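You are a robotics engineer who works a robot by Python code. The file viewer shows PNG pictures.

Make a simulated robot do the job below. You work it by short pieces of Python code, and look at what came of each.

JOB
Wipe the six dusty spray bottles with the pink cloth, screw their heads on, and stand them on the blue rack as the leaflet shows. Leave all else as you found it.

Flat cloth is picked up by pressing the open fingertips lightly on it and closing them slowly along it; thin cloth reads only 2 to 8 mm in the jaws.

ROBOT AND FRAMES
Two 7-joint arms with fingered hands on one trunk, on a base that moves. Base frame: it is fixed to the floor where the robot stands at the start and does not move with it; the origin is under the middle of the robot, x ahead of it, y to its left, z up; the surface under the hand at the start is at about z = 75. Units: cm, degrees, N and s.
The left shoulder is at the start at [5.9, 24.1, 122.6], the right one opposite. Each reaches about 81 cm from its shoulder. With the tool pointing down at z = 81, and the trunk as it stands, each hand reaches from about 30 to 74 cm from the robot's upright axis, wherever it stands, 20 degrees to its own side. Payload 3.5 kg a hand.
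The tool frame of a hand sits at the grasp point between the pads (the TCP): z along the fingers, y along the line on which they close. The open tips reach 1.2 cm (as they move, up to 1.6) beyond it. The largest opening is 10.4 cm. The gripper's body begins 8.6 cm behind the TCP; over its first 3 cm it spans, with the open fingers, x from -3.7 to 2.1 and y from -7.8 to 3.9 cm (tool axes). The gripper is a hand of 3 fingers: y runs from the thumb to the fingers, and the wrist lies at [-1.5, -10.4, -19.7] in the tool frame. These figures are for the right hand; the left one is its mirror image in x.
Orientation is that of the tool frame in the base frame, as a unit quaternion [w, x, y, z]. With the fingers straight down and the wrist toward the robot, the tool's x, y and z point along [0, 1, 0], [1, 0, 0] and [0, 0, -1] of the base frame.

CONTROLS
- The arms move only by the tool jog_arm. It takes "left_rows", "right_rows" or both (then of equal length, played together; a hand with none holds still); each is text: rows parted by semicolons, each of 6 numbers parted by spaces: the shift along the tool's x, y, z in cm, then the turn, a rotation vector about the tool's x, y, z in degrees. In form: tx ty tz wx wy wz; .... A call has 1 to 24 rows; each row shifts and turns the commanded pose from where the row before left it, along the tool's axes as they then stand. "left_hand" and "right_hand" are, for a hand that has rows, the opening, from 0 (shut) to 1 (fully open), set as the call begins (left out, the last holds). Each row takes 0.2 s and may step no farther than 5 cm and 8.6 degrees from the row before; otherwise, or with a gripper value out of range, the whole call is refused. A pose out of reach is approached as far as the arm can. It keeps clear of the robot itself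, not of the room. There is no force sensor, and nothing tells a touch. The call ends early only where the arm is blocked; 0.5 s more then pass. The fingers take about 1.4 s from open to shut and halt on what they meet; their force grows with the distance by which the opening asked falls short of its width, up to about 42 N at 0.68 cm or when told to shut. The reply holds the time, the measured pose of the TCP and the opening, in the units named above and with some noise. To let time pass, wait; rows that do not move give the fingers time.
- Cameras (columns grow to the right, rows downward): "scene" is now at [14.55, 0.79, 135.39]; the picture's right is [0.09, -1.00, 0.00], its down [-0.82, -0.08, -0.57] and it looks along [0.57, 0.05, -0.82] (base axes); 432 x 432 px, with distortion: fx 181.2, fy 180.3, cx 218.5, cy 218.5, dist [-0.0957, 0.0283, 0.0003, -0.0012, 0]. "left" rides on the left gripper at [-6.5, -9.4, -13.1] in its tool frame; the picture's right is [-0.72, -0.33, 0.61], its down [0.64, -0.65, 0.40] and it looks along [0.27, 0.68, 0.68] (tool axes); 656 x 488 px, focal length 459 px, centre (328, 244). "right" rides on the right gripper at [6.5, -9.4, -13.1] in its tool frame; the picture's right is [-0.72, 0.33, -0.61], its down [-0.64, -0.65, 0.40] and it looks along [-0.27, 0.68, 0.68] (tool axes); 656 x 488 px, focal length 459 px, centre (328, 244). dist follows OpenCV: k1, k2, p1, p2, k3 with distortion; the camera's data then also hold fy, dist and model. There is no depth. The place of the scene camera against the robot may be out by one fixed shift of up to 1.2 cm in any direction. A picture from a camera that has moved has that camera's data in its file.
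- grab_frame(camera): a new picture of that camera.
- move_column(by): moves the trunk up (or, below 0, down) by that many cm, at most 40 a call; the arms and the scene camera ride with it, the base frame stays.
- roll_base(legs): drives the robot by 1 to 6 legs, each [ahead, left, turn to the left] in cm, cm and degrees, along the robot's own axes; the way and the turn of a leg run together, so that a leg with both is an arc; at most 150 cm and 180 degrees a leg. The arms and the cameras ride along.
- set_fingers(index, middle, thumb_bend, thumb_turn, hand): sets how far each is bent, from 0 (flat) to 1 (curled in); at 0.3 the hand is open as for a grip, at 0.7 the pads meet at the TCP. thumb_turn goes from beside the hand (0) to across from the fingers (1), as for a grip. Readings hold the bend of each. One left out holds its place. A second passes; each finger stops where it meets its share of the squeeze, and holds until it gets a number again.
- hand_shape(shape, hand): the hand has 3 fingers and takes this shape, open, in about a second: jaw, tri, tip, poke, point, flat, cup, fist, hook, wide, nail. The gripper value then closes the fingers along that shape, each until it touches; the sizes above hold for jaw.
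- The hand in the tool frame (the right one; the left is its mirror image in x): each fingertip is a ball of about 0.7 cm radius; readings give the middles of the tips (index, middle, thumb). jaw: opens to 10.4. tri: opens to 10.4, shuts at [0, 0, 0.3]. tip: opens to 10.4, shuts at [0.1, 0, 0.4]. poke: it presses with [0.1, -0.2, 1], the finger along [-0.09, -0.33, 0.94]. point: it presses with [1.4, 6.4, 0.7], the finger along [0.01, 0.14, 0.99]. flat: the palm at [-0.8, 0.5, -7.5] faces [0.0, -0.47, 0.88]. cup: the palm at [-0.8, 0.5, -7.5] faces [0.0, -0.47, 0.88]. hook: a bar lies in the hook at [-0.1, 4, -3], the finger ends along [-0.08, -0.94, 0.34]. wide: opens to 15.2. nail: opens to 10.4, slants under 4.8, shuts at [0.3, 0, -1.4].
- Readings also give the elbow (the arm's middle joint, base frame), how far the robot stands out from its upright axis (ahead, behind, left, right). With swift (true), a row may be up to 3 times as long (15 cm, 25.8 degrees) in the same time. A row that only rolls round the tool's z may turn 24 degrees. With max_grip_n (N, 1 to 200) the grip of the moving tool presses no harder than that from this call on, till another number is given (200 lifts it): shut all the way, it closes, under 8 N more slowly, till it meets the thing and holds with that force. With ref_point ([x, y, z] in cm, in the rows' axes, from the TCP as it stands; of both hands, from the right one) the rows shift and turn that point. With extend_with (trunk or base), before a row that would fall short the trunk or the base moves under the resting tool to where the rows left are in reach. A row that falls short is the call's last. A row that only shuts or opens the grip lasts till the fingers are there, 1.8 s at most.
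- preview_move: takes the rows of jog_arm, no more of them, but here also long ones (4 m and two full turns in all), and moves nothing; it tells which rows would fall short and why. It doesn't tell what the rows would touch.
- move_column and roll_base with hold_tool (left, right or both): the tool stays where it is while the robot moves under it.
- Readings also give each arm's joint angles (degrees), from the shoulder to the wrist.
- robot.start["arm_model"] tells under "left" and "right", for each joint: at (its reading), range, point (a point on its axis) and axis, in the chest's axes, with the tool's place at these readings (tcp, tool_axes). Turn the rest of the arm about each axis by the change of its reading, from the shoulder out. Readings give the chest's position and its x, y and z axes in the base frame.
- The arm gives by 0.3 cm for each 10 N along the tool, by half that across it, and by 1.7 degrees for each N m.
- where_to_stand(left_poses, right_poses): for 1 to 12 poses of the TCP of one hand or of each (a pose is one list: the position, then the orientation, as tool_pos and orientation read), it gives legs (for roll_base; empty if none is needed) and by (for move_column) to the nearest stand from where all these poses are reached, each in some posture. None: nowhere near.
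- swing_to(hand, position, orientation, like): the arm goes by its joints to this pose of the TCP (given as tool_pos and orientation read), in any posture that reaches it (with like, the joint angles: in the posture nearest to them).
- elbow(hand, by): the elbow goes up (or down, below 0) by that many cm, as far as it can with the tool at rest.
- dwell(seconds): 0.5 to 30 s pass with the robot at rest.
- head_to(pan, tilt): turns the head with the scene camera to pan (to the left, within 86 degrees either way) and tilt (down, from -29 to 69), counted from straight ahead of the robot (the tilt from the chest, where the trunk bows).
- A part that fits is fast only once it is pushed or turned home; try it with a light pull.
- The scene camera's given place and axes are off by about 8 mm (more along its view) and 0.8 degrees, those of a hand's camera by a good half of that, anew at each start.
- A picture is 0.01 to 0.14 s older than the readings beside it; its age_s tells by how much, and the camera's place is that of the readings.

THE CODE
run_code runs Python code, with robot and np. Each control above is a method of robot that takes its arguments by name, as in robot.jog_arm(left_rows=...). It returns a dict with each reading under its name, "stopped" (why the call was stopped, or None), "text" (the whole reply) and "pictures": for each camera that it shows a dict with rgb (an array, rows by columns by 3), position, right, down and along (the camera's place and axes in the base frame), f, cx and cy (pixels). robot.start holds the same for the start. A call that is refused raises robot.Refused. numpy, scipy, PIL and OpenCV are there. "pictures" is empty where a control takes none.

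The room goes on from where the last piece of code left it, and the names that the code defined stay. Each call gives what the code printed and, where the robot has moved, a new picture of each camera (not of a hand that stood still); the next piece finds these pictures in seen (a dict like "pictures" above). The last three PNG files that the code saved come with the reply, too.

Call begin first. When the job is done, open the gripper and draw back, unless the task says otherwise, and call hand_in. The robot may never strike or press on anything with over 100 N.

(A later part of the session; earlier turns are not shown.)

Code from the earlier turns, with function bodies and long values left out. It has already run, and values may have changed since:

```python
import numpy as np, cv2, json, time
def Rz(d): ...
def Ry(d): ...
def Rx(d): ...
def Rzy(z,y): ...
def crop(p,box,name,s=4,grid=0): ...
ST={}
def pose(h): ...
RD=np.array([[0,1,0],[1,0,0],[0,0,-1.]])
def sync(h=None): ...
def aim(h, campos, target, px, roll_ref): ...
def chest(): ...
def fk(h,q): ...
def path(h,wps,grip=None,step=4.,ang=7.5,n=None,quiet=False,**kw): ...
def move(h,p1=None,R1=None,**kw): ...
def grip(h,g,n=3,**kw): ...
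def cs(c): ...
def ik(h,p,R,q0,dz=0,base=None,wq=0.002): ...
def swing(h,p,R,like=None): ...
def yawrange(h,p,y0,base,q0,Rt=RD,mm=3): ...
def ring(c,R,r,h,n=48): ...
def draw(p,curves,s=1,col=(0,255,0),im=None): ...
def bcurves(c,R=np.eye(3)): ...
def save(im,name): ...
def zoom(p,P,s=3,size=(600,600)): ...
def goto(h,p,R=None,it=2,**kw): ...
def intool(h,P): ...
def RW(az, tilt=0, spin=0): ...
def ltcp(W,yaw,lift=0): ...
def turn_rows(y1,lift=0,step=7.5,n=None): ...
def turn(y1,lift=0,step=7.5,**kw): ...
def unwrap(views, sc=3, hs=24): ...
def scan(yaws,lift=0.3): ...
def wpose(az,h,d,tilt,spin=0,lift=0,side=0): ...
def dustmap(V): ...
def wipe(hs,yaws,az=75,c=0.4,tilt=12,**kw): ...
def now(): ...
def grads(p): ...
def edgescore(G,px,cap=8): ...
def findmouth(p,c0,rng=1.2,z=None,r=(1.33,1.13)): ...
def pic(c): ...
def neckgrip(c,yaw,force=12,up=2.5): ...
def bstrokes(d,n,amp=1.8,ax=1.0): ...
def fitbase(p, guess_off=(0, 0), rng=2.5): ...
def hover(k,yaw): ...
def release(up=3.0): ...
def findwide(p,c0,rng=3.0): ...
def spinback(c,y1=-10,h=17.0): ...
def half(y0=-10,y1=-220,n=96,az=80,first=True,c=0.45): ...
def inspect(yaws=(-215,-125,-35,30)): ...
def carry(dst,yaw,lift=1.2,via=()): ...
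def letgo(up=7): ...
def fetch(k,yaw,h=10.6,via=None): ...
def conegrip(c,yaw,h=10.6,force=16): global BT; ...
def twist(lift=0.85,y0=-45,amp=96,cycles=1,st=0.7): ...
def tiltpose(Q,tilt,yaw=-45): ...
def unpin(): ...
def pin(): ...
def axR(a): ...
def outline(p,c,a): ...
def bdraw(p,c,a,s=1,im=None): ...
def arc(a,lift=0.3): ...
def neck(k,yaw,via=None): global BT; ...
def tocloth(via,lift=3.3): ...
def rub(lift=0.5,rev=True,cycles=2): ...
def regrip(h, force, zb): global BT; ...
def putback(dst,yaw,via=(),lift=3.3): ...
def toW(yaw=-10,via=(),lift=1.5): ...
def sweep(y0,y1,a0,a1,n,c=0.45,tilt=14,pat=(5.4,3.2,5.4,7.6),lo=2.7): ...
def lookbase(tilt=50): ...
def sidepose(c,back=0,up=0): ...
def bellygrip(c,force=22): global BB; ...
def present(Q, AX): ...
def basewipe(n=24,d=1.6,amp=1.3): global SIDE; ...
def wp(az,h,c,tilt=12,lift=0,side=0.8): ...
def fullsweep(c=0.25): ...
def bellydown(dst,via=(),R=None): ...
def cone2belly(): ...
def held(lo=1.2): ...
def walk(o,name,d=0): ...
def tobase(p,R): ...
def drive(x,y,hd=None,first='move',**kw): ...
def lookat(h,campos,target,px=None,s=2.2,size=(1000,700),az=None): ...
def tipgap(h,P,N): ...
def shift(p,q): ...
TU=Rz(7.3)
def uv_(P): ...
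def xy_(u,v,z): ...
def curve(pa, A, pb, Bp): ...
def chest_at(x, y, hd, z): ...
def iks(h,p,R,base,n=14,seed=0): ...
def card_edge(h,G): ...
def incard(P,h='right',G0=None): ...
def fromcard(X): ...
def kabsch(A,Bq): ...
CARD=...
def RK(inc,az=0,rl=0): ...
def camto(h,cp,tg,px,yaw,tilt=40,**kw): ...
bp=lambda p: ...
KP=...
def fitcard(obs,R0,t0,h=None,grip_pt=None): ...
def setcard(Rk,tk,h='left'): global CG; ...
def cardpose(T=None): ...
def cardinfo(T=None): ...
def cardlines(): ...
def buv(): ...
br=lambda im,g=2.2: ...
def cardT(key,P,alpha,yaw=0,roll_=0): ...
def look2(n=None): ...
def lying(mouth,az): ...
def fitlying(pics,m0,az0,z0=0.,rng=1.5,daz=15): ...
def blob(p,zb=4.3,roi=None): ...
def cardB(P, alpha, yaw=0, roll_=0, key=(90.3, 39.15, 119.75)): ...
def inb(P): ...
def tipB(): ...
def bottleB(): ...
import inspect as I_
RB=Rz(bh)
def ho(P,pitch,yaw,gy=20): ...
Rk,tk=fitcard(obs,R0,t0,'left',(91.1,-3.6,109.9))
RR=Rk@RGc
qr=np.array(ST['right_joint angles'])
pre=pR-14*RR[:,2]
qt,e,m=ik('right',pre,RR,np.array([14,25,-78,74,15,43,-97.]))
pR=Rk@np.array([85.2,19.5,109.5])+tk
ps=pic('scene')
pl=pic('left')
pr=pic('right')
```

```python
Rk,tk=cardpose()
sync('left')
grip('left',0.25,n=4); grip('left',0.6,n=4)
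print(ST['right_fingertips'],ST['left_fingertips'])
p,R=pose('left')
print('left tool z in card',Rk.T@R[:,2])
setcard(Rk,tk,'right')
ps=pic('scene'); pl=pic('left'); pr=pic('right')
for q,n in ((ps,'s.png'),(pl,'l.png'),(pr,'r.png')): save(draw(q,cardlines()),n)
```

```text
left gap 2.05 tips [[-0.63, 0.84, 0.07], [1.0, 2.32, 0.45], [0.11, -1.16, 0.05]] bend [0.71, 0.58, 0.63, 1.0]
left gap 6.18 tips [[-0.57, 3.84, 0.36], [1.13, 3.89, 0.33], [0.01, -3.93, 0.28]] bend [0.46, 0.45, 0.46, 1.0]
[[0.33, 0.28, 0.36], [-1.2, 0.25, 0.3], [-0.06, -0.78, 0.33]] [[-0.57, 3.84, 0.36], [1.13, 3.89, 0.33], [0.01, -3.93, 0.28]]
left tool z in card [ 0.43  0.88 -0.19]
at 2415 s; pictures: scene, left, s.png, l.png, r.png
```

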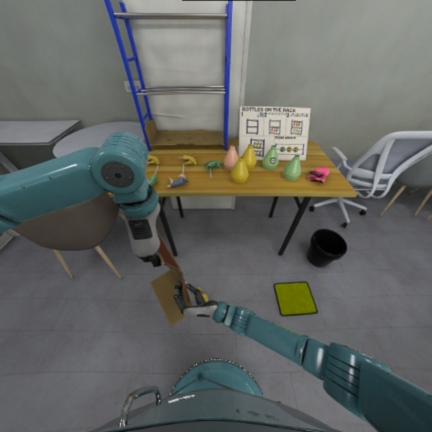

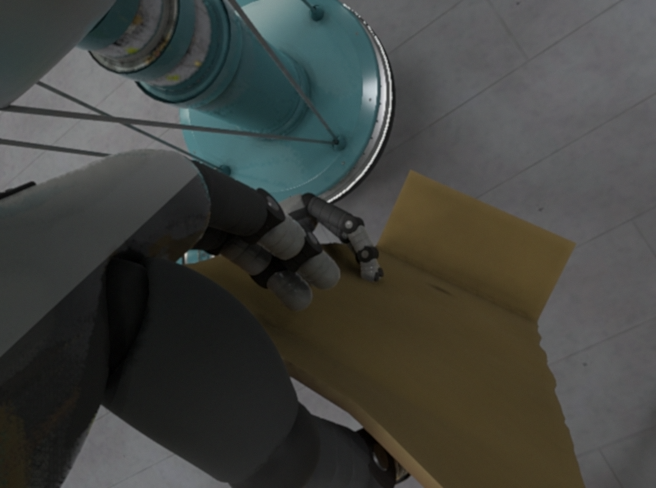

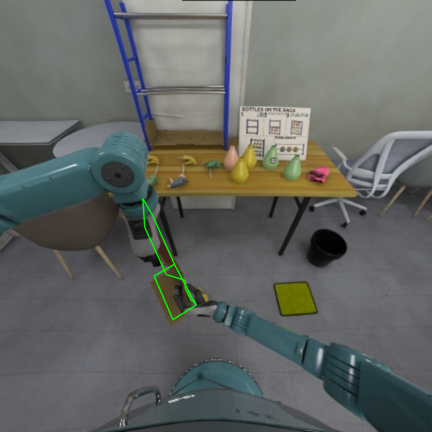

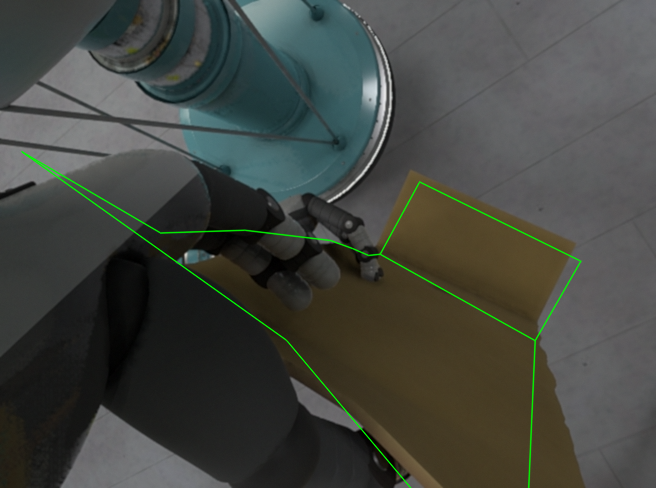

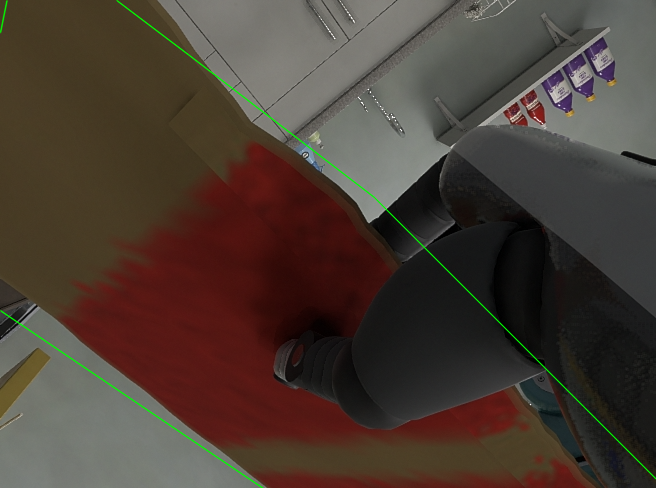

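```python
sync('left')
p,R=pose('left')
d=-Rk[:,1]*5-R[:,2]*4
path('left',[(p+d,R),(p+d+RB@[3,12,2],R),(p+d+RB@[0,26,0],R)],step=2.5)
print(inb(pose('left')[0]),ST['right_fingertips'])
ps=pic('scene'); pl=pic('left'); pr=pic('right')
for q,n in ((ps,'s.png'),(pl,'l.png'),(pr,'r.png')): save(draw(q,cardlines()),n)
```

```text
left at [-13.42  34.4  105.03] err [-0.03  0.09 -0.04] 0.0 deg gap 6.18 q [99.0, 80.3, -72.8, 118.1, 99.6, -106.3, -131.0]
[ 40.53  40.49 105.03] [[0.45, 0.36, 0.26], [-0.98, 0.09, 0.32], [0.28, -0.93, 0.15]]
at 2419 s; pictures: scene, left, s.png, l.png, r.png
```

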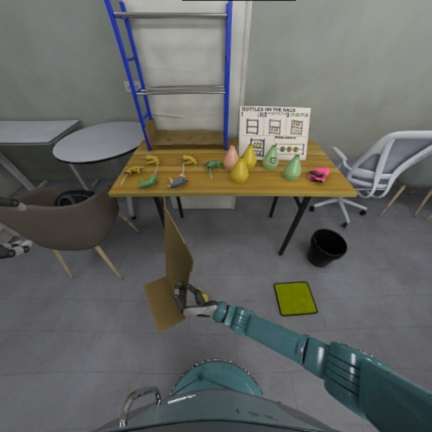

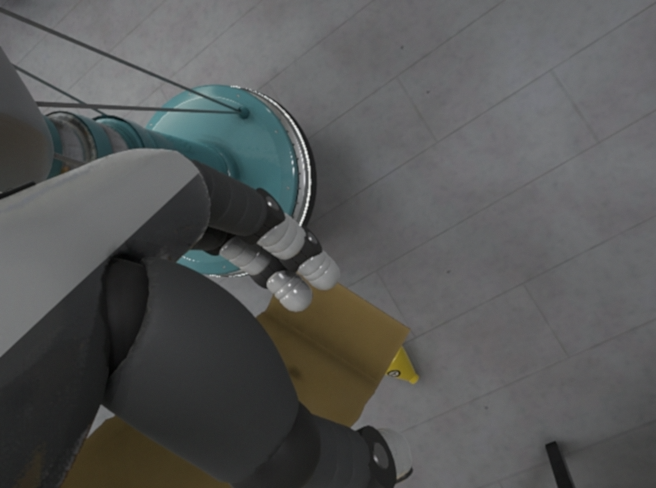

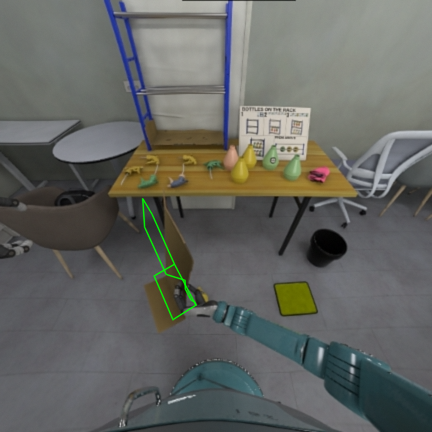

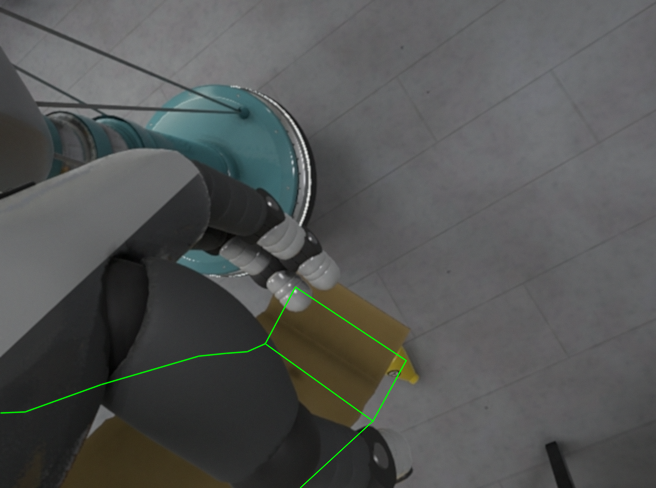

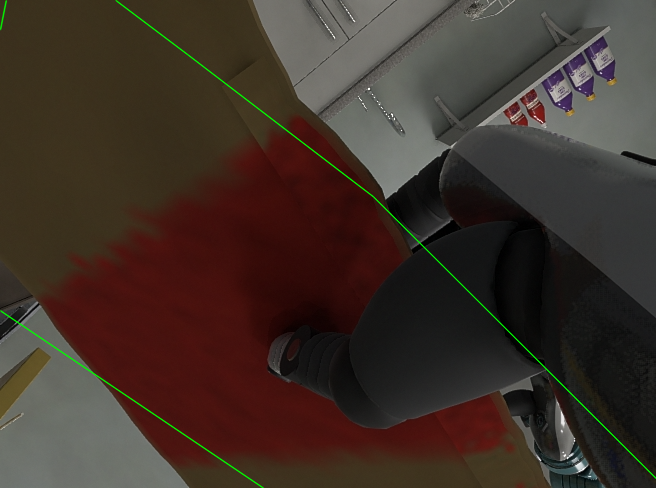

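```python
sync('right')
R0r=np.array(Rzy([1,0,0],[0,0,1]))
p1,R1=tobase((45,4,82),Rz(25)@Ry(-6)@R0r)
p2,R2=tobase((52,-6,98),Rz(10)@Ry(-4)@R0r)
path('right',[(p1,R1),(p2,R2)],step=2.5,ang=6)
print(inb(pose('right')[0]),ST['right_fingertips'])
ps=pic('scene'); pl=pic('left'); pr=pic('right')
for q,n in ((ps,'s.png'),(pl,'l.png'),(pr,'r.png')): save(draw(q,cardlines()),n)
```

```text
right at [  3.65 -10.48  98.06] err [-0.29 -0.26  0.06] 0.6 deg gap 0.0 q [24.3, 21.3, -58.2, 94.6, 61.8, 61.6, -53.1]
[51.68 -6.22 98.06] [[0.54, 0.4, 0.31], [-0.94, 0.07, 0.27], [0.0, -0.88, 0.23]]
at 2425 s; pictures: scene, right, s.png, l.png, r.png
```

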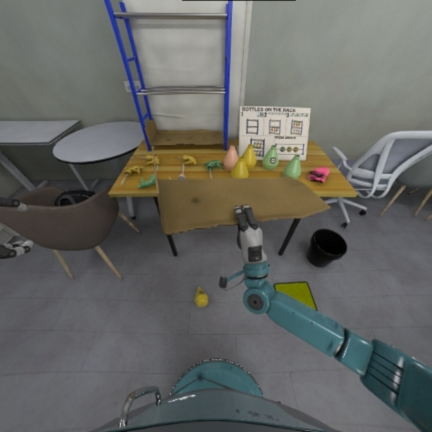

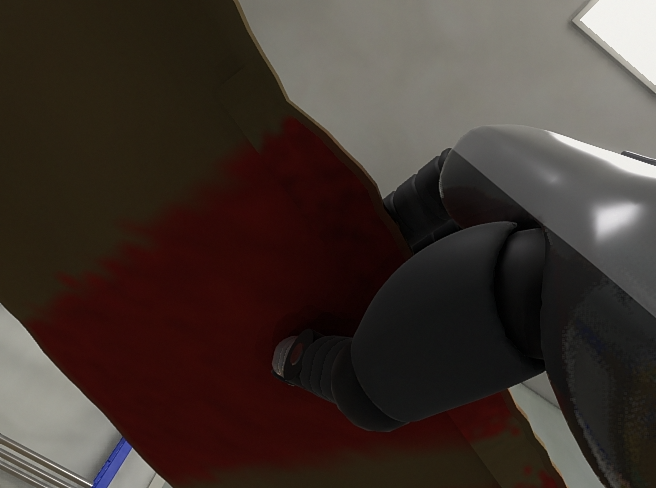

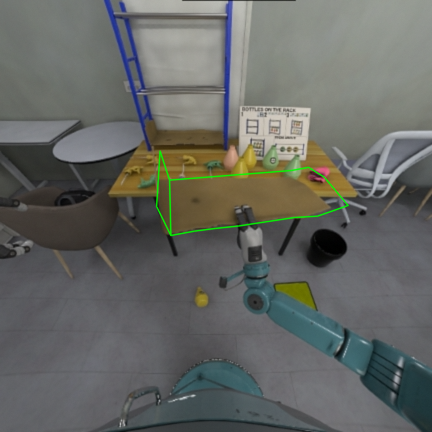

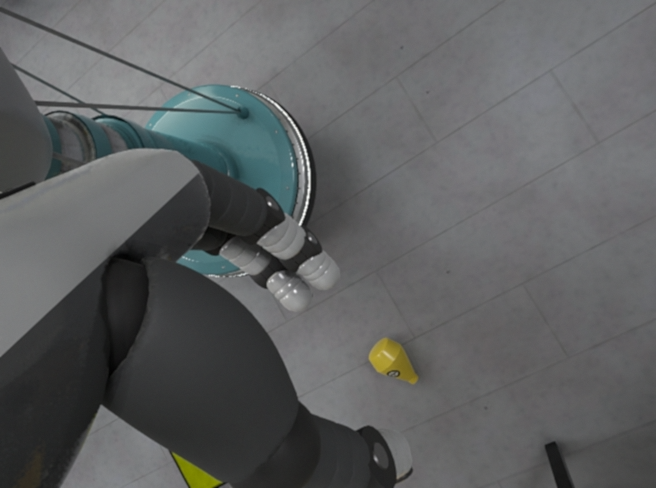

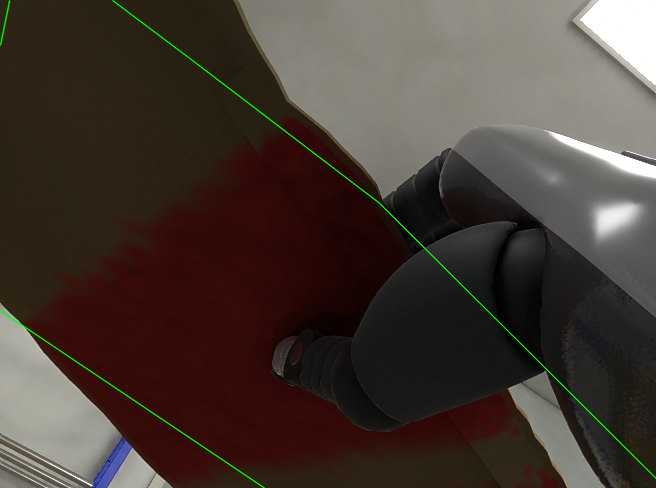

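```python
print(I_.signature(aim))
p,R=aim('left',bp((32,36,112)),bp((56,2,99)),(470,200),RB@Rz(-20)@RD@Rx(60))
print(inb(p),(RB.T@R).round(2))
s=iks('left',p,R,chest(),n=12); print(s[:5])
ql=np.array(ST['left_joint angles'])
```

```text
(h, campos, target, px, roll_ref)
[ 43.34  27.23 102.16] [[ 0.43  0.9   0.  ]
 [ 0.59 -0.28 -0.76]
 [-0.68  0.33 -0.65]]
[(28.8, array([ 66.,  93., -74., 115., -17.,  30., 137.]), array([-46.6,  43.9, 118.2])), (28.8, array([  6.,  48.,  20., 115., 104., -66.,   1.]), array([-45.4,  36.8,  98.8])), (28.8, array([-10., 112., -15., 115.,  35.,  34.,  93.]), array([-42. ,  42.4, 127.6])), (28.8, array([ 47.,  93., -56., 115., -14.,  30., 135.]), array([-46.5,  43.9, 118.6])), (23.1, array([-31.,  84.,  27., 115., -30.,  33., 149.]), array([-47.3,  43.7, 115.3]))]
at 2425 s; pictures: none, as the robot has not moved
```

```python
p,R=aim('left',bp((30,46,114)),bp((56,2,99)),(470,200),RB@Rz(-20)@RD@Rx(60))
qt,e,m=ik('left',p,R,np.array([6,48,20,115,104,-66,1.])); print(inb(p),qt.round(0),e,m)
def swcheck(h,qt,n=9):
    q0=np.array(ST[h+'_joint angles'])
    for s in np.linspace(0,1,n):
        o=fk(h,q0+s*(qt-q0)); print(round(s,2),inb(o[0]).round(0),end=' | ')
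    print()
swcheck('left',qt)
```

```text
[ 40.13  36.01 104.01] [  3.  52.  32. 101. 119. -81.  -7.] 0.0006549377822091117 33.76235392002137
0.0 [ 40.  40. 105.] | 0.12 [ 42.  38. 105.] | 0.25 [ 42.  35. 104.] | 0.38 [ 42.  33. 104.] | 0.5 [ 42.  31. 103.] | 0.62 [ 42.  30. 103.] | 0.75 [ 41.  31. 103.] | 0.88 [ 41.  32. 104.] | 1.0 [ 40.  36. 104.] |
at 2425 s; pictures: none, as the robot has not moved
```

```python
swing('left',p,R,like=[float(v) for v in qt.round(0)]); sync('left')
ps=pic('scene'); pl=pic('left'); pr=pic('right')
print(ST['right_fingertips'])
save(draw(pl,cardlines()),'l.png'); crop(ps,(145,150,345,250),'a.png',5,10)
```

```text
left swung to [-13.11  29.96 104.1 ] (array([0.13, 0.05, 0.09]), np.float64(0.2314823314335597)) [-12.9, 65.2, 31.1, 100.8, 134.0, -67.7, -17.1]
[[0.54, 0.4, 0.31], [-1.11, 0.15, 0.3], [0.0, -0.88, 0.23]]
at 2430 s; pictures: scene, left, l.png, a.png
```

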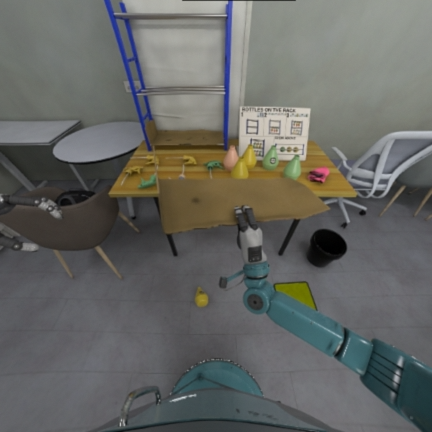

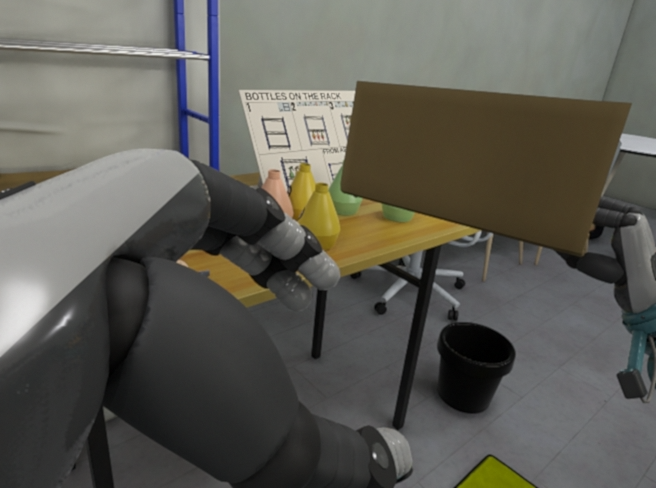

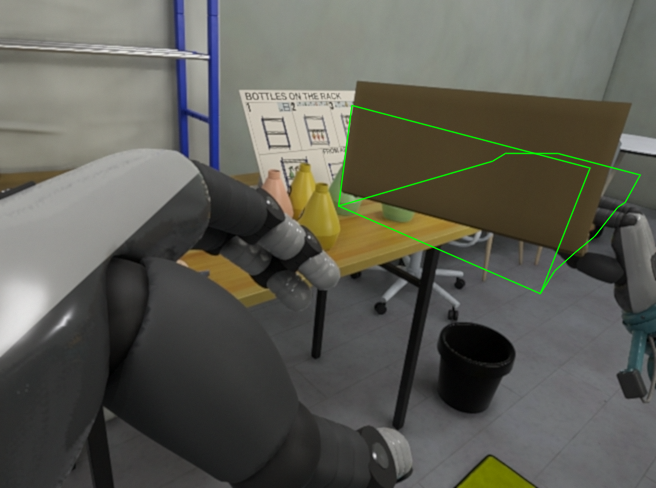

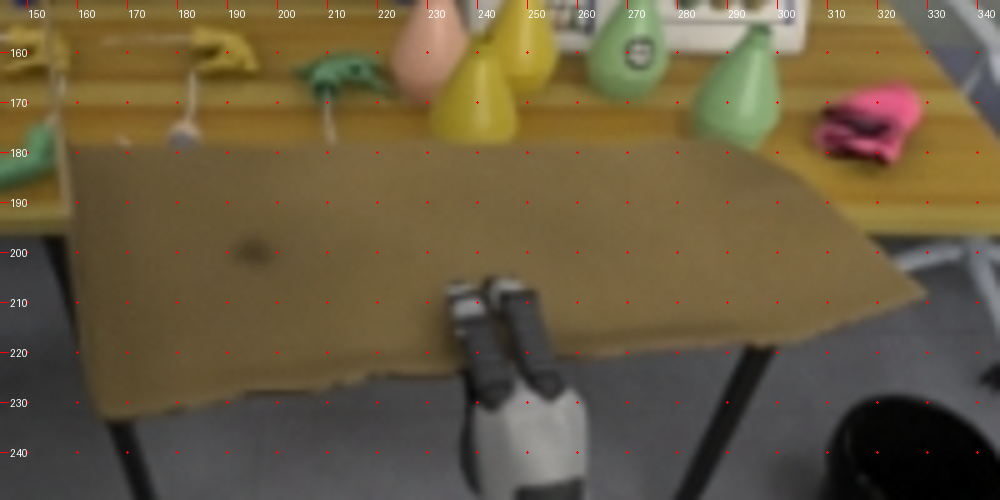

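```python
obs=[(pl,'FTr',(357,81)),(pl,'FTf',(631,102)),(pl,'Br',(341,191)),(pl,'Bf',(586,257)),(ps,'Bf',(164,234)),(ps,'RF',(330,208)),(ps,'kink',(303,218)),(ps,'RC',(289,178.5))]
R0,t0=cardpose()
Rk,tk=fitcard(obs,R0,t0)
setcard(Rk,tk,'right')
print({k:inb(Rk@np.array(v)+tk).round(1).tolist() for k,v in KP.items()})
print('card axes in robot',(RB.T@Rk).round(2))
p,R=pose('right'); print('TCP in card',Rk.T@(p-tk)); print('tool axes in card',(Rk.T@R).round(2))
def cardat(du=0,dv=0,dz=0,yaw=0,pitch=0,rl=0,piv=(90,15,109.5)):
    Rc=TU@Rz(yaw)@Ry(pitch)@Rx(rl); piv=np.array(piv,float)
    t=xy_(*(piv+[du,dv,dz]))-Rc@piv
    R=Rc@CG[0].T; return t-R@CG[1],R
for b in [(3,39),(8,39),(3,44)]:
  bxy=xy_(b[0],b[1],0)
  for cz in (118.5,108):
    for du in (-26,-12,-3,0):
        p,R=cardat(du,0,3); s=iks('right',p,R,chest_at(bxy[0],bxy[1],7.3,cz),n=6)
        print(b,cz,du,uv_(p).round(1),s[0][:2] if s else None)
```

```text
res [ 0.6 -0.2  0.8  0.5 -1.3  5.5 -0.5 -1.5 -0.4 -2.1 -0.1  0.3  2.2 -0.1 -0.1 -0.1]
{'FTf': [41.4, 10.2, 112.5], 'FTr': [61.1, 16.3, 111.5], 'Bf': [40.6, 11.6, 102.0], 'Br': [60.4, 17.7, 101.3], 'kink': [51.3, -25.1, 94.6], 'crest': [65.7, -29.7, 95.3], 'RF': [54.1, -33.3, 95.8], 'RC': [73.2, -26.7, 92.7]}
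card axes in robot [[ 0.95 -0.29  0.09]
 [ 0.3   0.94 -0.17]
 [-0.03  0.19  0.98]]
TCP in card [ 85.39  18.08 109.45]
tool axes in card [[ 0.12 -0.11  0.99]
 [ 0.98  0.2  -0.1 ]
 [-0.18  0.97  0.13]]
(3, 39) 118.5 -26 [ 59.4  18.1 112.5] (27.5, array([ 41.,  47., -57., 117.,  93.,  62., -80.]))
(3, 39) 118.5 -12 [ 73.4  18.1 112.5] (54.7, array([ 57.,  32., -57.,  81.,  85.,  53., -60.]))
(3, 39) 118.5 -3 [ 82.4  18.1 112.5] (38.7, array([ 71.,  16., -62.,  41.,  74.,  55., -36.]))
(3, 39) 118.5 0 [ 85.4  18.1 112.5] None
(3, 39) 108 -26 [ 59.4  18.1 112.5] (9.3, array([ 61.,  55., -58., 135., 116.,  66., -97.]))
(3, 39) 108 -12 [ 73.4  18.1 112.5] (42.9, array([ 68.,  40., -54., 101., 108.,  49., -83.]))
(3, 39) 108 -3 [ 82.4  18.1 112.5] (50.0, array([ 76.,  27., -53.,  72.,  92.,  41., -63.]))
(3, 39) 108 0 [ 85.4  18.1 112.5] (45.7, array([ 83.,  24., -60.,  60., -91., -44., 126.]))
(8, 39) 118.5 -26 [ 59.4  18.1 112.5] (17.4, array([ 35.,  52., -57., 127.,  92.,  66., -84.]))
(8, 39) 118.5 -12 [ 73.4  18.1 112.5] (48.8, array([ 51.,  38., -56.,  95.,  90.,  56., -69.]))
(8, 39) 118.5 -3 [ 82.4  18.1 112.5] (49.1, array([ 62.,  26., -58.,  66.,  81.,  52., -52.]))
(8, 39) 118.5 0 [ 85.4  18.1 112.5] (43.7, array([ 67.,  21., -60.,  53.,  77.,  53., -43.]))
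(8, 39) 108 -26 [ 59.4  18.1 112.5] None
(8, 39) 108 -12 [ 73.4  18.1 112.5] (30.0, array([ 66.,  46., -56., 114., 113.,  55., -89.]))
(8, 39) 108 -3 [ 82.4  18.1 112.5] (54.5, array([ 71.,  34., -52.,  89., 102.,  44., -76.]))
(8, 39) 108 0 [ 85.4  18.1 112.5] (52.8, array([ 74.,  30., -52.,  80.,  96.,  42., -69.]))
(3, 44) 118.5 -26 [ 59.4  18.1 112.5] (27.8, array([ 41.,  56., -57., 116.,  93.,  64., -71.]))
(3, 44) 118.5 -12 [ 73.4  18.1 112.5] (61.0, array([ 57.,  38., -57.,  80.,  85.,  53., -53.]))
(3, 44) 118.5 -3 [ 82.4  18.1 112.5] (38.0, array([ 71.,  21., -63.,  40.,  72.,  54., -30.]))
(3, 44) 118.5 0 [ 85.4  18.1 112.5] None
(3, 44) 108 -26 [ 59.4  18.1 112.5] (9.7, array([ 62.,  67., -59., 134., 115.,  66., -85.]))
(3, 44) 108 -12 [ 73.4  18.1 112.5] (43.3, array([ 69.,  47., -54., 101., 107.,  48., -74.]))
(3, 44) 108 -3 [ 82.4  18.1 112.5] (56.2, array([ 77.,  33., -54.,  72.,  90.,  40., -56.]))
(3, 44) 108 0 [ 85.4  18.1 112.5] (51.2, array([ 82.,  28., -57.,  59.,  83.,  41., -46.]))
at 2430 s; pictures: none, as the robot has not moved
```

```python
bxy=xy_(6,39,0)
q=np.array(ST['right_joint angles'])
for args in [(-26,0.7,8,0,0,15),(-15,0.7,8,0,0,15),(-6,0.7,8,0,0,15),(-6,0.2,3,0,0,4),(-5.5,0,0.5,0,0,0)]:
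    p,R=cardat(*args); q,e,m=ik('right',p,R,q,base=chest_at(bxy[0],bxy[1],7.3,118.5)); print(args,uv_(p).round(1),q.round(0),round(e,2),round(m))
p,R=cardat(-26,0.7,8,0,0,15)
prel=Rz(-7.3)@(p-[bxy[0],bxy[1],0]); Rrel_=Rz(-7.3)@R
print(prel)
pp,RRp=tobase(prel,Rrel_)
sync('right'); move('right',pp,RRp,step=2.0,ang=3)
print(ST['right_fingertips'])
print(buv())
```

```text
(-26, 0.7, 8, 0, 0, 15) [ 59.4  18.7 118.3] [ 25.  26. -30. 128.  97.  47. -94.] 0.0 16
(-15, 0.7, 8, 0, 0, 15) [ 70.4  18.7 118.3] [ 40.  20. -31. 103.  92.  42. -80.] 0.0 41
(-6, 0.7, 8, 0, 0, 15) [ 79.4  18.7 118.3] [ 55.  16. -35.  76.  81.  42. -61.] 0.0 39
(-6, 0.2, 3, 0, 0, 4) [ 79.4  18.3 112.7] [ 54.  21. -42.  70.  71.  45. -51.] 0.0 44
(-5.5, 0, 0.5, 0, 0, 0) [ 79.9  18.1 110. ] [ 54.  21. -46.  64.  66.  48. -46.] 0.0 44
[ 53.39 -20.32 118.25]
right at [  7.39 -23.96 118.54] err [0.23 0.28 0.29] 0.5 deg gap 0.0 q [25.9, 26.4, -31.7, 127.5, 98.7, 48.0, -94.5]
[[0.72, 0.49, 0.28], [-1.11, 0.15, 0.3], [-0.06, -0.93, 0.19]]
[-49.4   -4.73]
at 2434 s; pictures: scene, right
```

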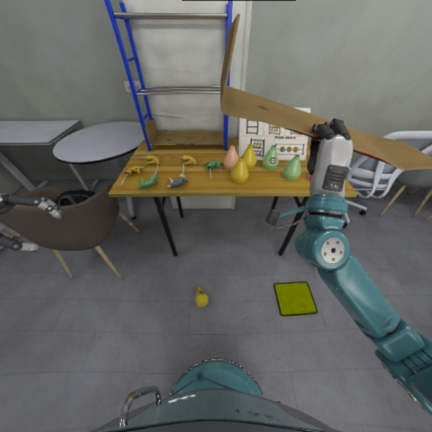

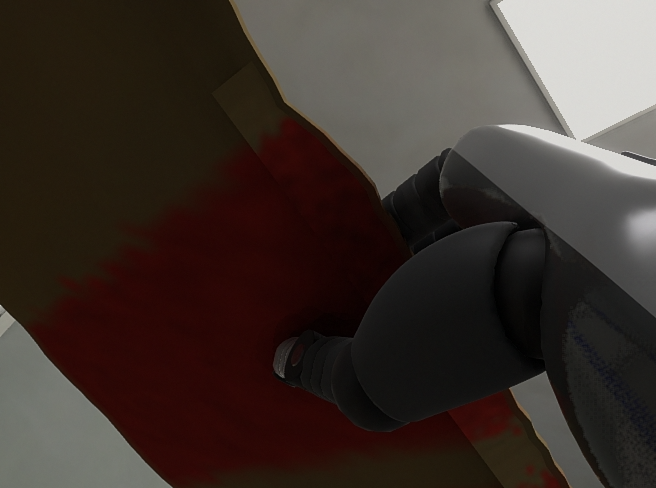

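```python
t_=xy_(-49,39,0); drive(t_[0],t_[1],7.3); print(buv(),ST['robot x, y, heading'],ST['right_fingertips'])
t_=xy_(-6,39,0); drive(t_[0],t_[1],7.3); print(buv(),ST['robot x, y, heading'],ST['right_fingertips'])
ps=pic('scene'); pl=pic('left')
save(draw(ps,cardlines()),'s.png'); save(draw(pl,cardlines()),'l.png')
```

```text
base [-53.5, 33.04, 7.1] L [-18.05  73.62 104.08] R [  2.    19.55 118.37]
[-48.87  39.57] [-53.5, 33.04, 7.1] [[0.82, 0.26, 0.33], [-1.11, 0.15, 0.22], [-0.22, -1.02, 0.21]]
base [-10.28, 37.61, 7.2] L [ 24.79  78.7  104.08] R [ 45.25  24.68 118.52]
[-5.42 38.61] [-10.28, 37.61, 7.2] [[0.54, 0.46, 0.31], [-1.11, 0.15, 0.22], [-0.09, -0.83, 0.24]]
at 2441 s; pictures: scene, right, left, s.png, l.png
```

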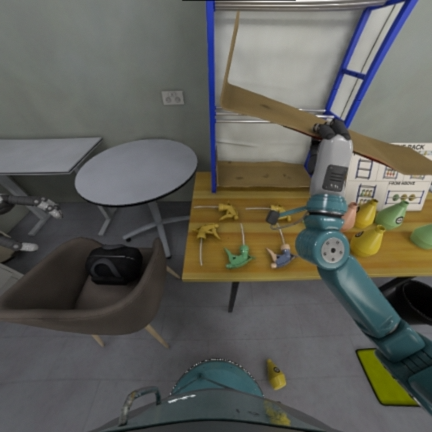

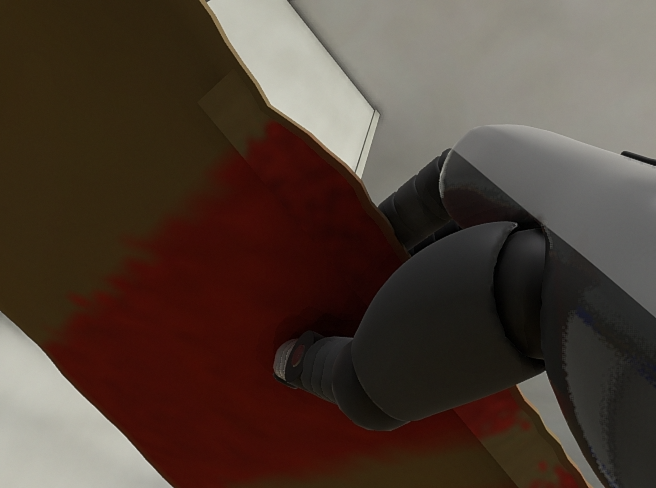

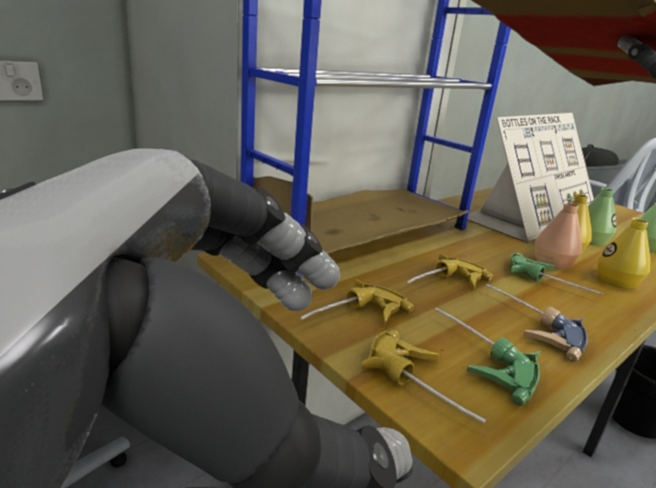

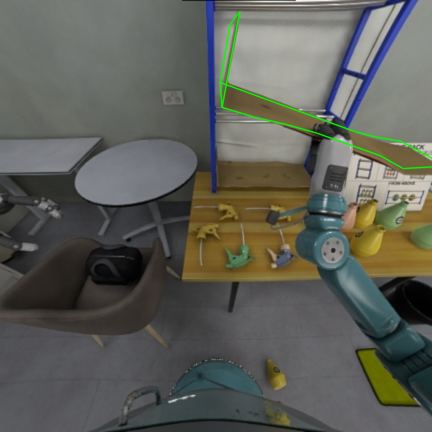

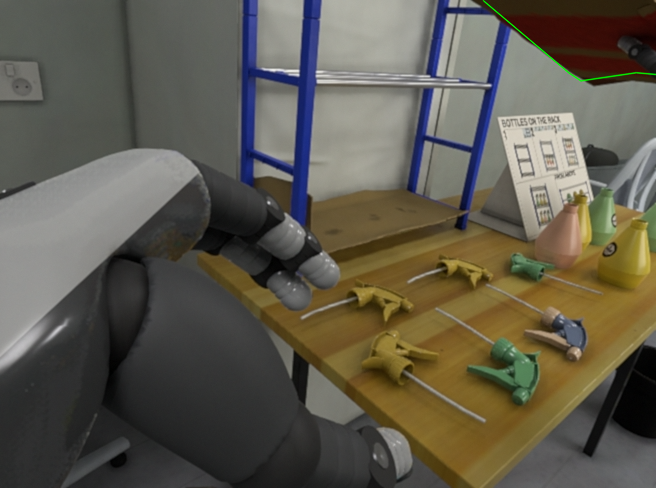

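```python
t_=xy_(5.5,39,0); drive(t_[0],t_[1],7.3); print(buv(),ST['robot x, y, heading'],ST['right_fingertips'])
sync('right'); sync('left')
p,R=cardat(-23.5,0.7,8,0,0,15); goto('right',p,R,it=1)
r=robot.head_to(pan=-15,tilt=25)
p,R=aim('left',xy_(36,56,122),xy_(78,18,116),(480,200),RB@Rz(-10)@RD@Rx(70))
print(uv_(p)); move('left',p,R)
ps=pic('scene'); pl=pic('left')
def racklines():
    L=[]
    for v in (-9.2,40.1):
        for u in (81.3,): L.append(np.array([xy_(u,v,z) for z in np.linspace(80,140,8)]))
    for u in (82.25,90.7,99): L.append(np.array([xy_(u,v,108.35) for v in np.linspace(-9.2,40.1,8)]))
    return L
save(draw(ps,cardlines()+racklines(),s=2),'s.png'); save(draw(pl,cardlines()+racklines()),'l.png')
print(ST['right_fingertips'])
```

```text
base [-0.12, 39.81, 7.6] L [ 35.21  80.69 104.04] R [ 55.91  26.74 118.38]
[ 4.94 39.5 ] [-0.12, 39.81, 7.6] [[0.48, 0.58, 0.24], [-1.12, 0.01, 0.24], [0.05, -0.86, 0.28]]
right goto [ 59.02  26.28 118.16] err [ 0.01 -0.12 -0.09] 0.2 q [29.4, 25.9, -30.8, 120.5, 96.9, 46.2, -88.7]
[ 49.73  48.51 114.4 ]
left at [ 43.04  54.16 114.53] err [-0.12 -0.28  0.13] 0.4 deg gap 6.18 q [36.4, 45.7, -17.6, 143.7, 45.9, -53.6, 78.8]
[[0.37, 0.49, 0.29], [-1.13, 0.16, 0.2], [-0.08, -0.83, 0.31]]
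at 2451 s; pictures: scene, right, left, s.png, l.png
```

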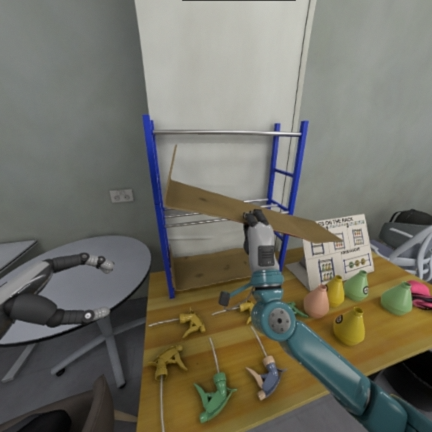

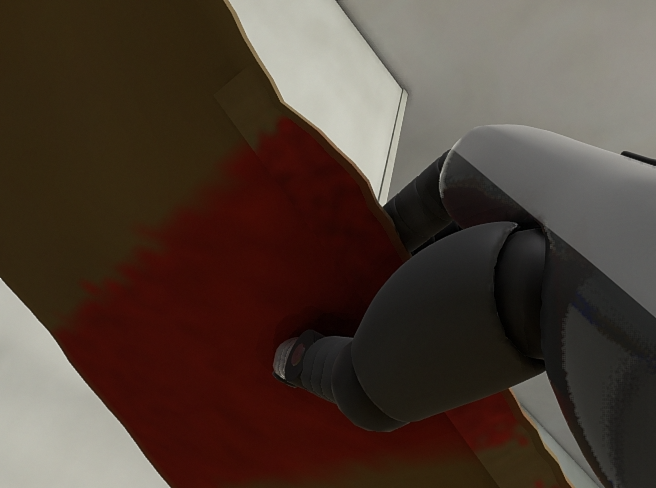

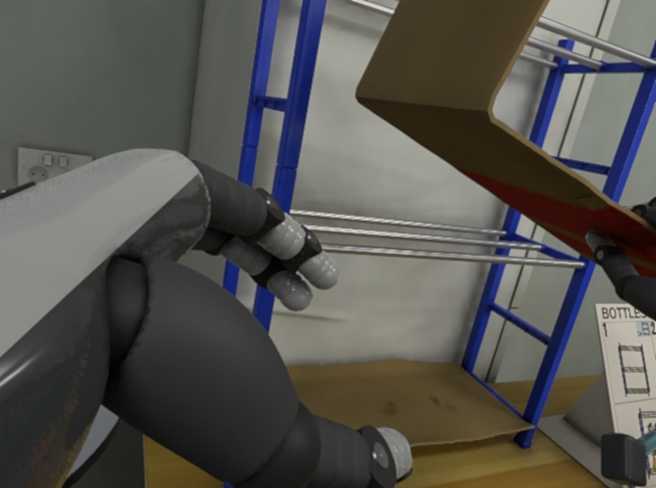

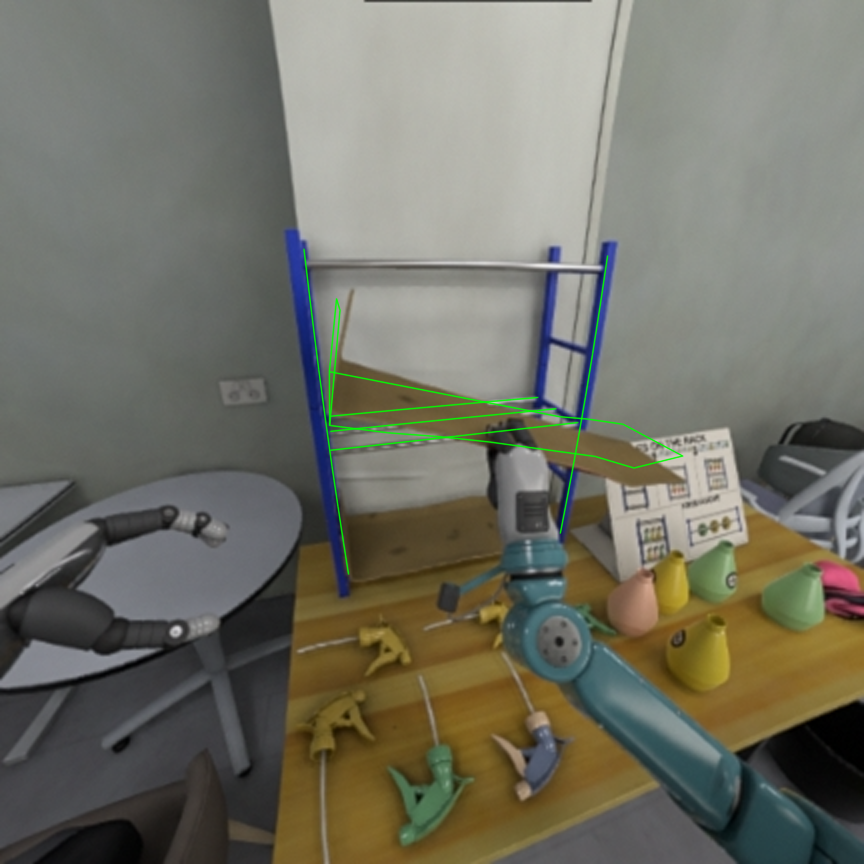

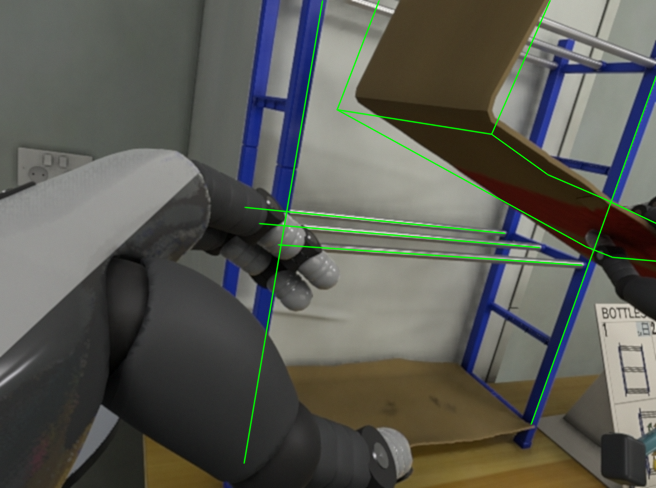

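```python
crop(ps,(155,135,355,255),'a.png',5,10)
obs=[(pl,'Br',(357,97)),(pl,'Bf',(490,113)),(ps,'Bf',(166,206.5)),(ps,'Br',(170.5,180)),(ps,'RF',(343,240.5)),(ps,'kink',(316,242.5))]
R0,t0=cardpose()
Rk,tk=fitcard(obs,R0,t0,'right',(85.4,18.1,109.45))
print({k:uv_(Rk@np.array(v)+tk).round(1).tolist() for k,v in KP.items()})
print('card axes in uv',(TU.T@Rk).round(2))
save(draw(ps,[CARD@Rk.T+tk],s=2),'s.png'); save(draw(pl,[CARD@Rk.T+tk]),'l.png')
```

```text
res [-1.5 -0.2  0.1  0.3  0.1 -1.7  0.5 -0.9  0.1 -0.2  1.3  1.2 -0.2 -0.6 -0.5]
{'FTf': [57.0, 34.5, 134.6], 'FTr': [77.5, 33.2, 134.8], 'Bf': [57.4, 37.7, 124.5], 'Br': [78.1, 36.3, 124.9], 'kink': [54.7, 1.3, 111.1], 'crest': [66.4, -8.2, 111.1], 'RF': [54.3, -7.4, 110.9], 'RC': [74.7, -7.9, 109.1]}
card axes in uv [[ 1.    0.06 -0.04]
 [-0.07  0.94 -0.34]
 [ 0.02  0.34  0.94]]
at 2451 s; pictures: a.png, s.png, l.png
```

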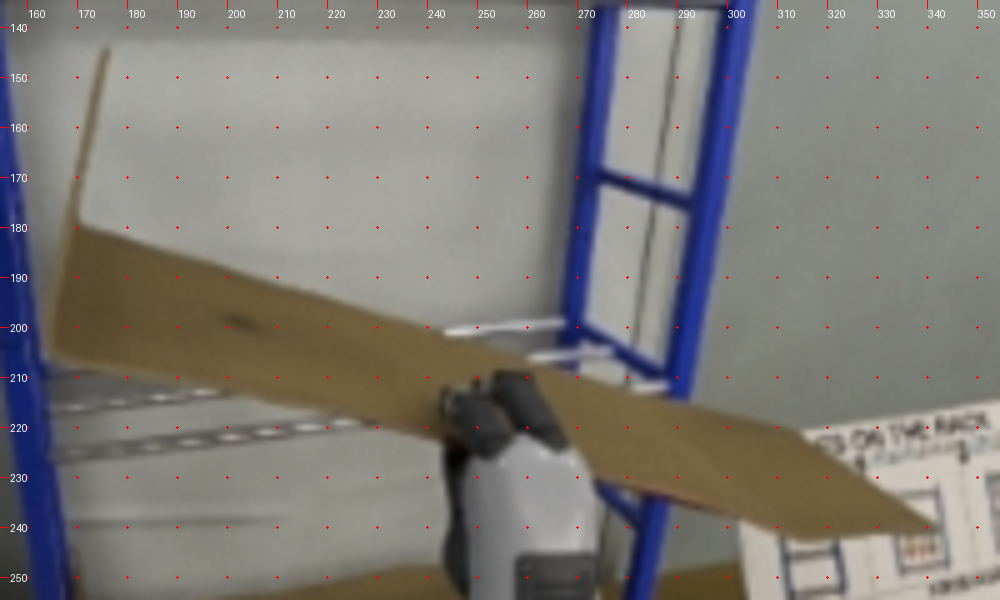

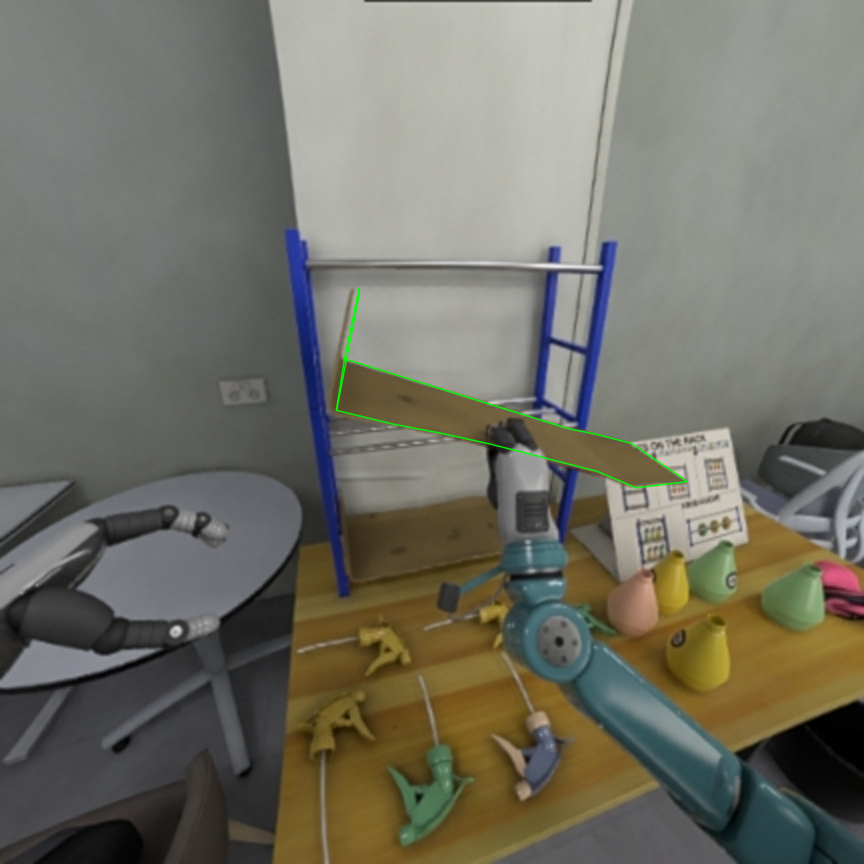

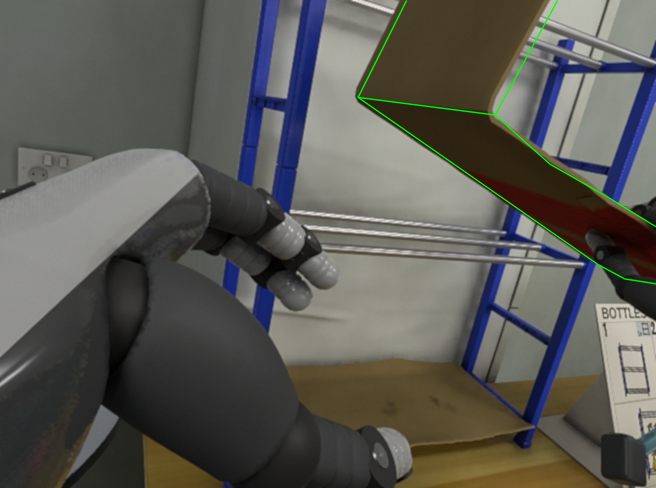

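```python
print(ps['position'])
setcard(Rk,tk,'right')
def cardkeys():
    R,t=cardpose(); print({k:uv_(R@np.array(v)+t).round(1).tolist() for k,v in KP.items()})
p,R=cardat(-23.5,1.0,8.6,0,0,14); goto('right',p,R,it=1); cardkeys()
p,R=cardat(-15,1.0,8.6,0,0,14); move('right',p,R,step=1.2); cardkeys()
ps=pic('scene'); pl=pic('left')
save(draw(ps,cardlines(),s=2),'s.png'); save(draw(pl,cardlines()),'l.png')
print(ST['right_fingertips'])
```

```text
[ 18.96  39.12 136.55]
right goto [ 59.23  27.35 119.1 ] err [ 0.06 -0.05 -0.12] 0.5 q [30.9, 30.4, -30.5, 122.1, 103.2, 40.4, -92.0]
{'FTf': [56.5, 36.9, 133.8], 'FTr': [77.1, 37.1, 133.5], 'Bf': [56.4, 39.0, 123.4], 'Br': [77.1, 39.1, 123.4], 'kink': [56.3, 1.2, 114.2], 'crest': [68.6, -7.4, 114.9], 'RF': [56.5, -7.5, 115.0], 'RC': [76.8, -6.7, 112.7]}
right at [ 67.51  28.32 118.96] err [-0.09 -0.16 -0.26] 0.4 deg gap 0.0 q [42.4, 25.1, -31.9, 101.6, 94.5, 35.6, -78.3]
{'FTf': [64.9, 36.8, 133.7], 'FTr': [85.5, 37.0, 133.4], 'Bf': [64.8, 38.9, 123.3], 'Br': [85.5, 39.0, 123.2], 'kink': [64.5, 1.1, 114.1], 'crest': [76.9, -7.5, 114.7], 'RF': [64.8, -7.6, 114.8], 'RC': [85.1, -6.9, 112.5]}
[[0.32, 0.36, 0.34], [-1.04, 0.09, 0.31], [-0.15, -0.89, 0.15]]
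at 2455 s; pictures: scene, right, s.png, l.png
```

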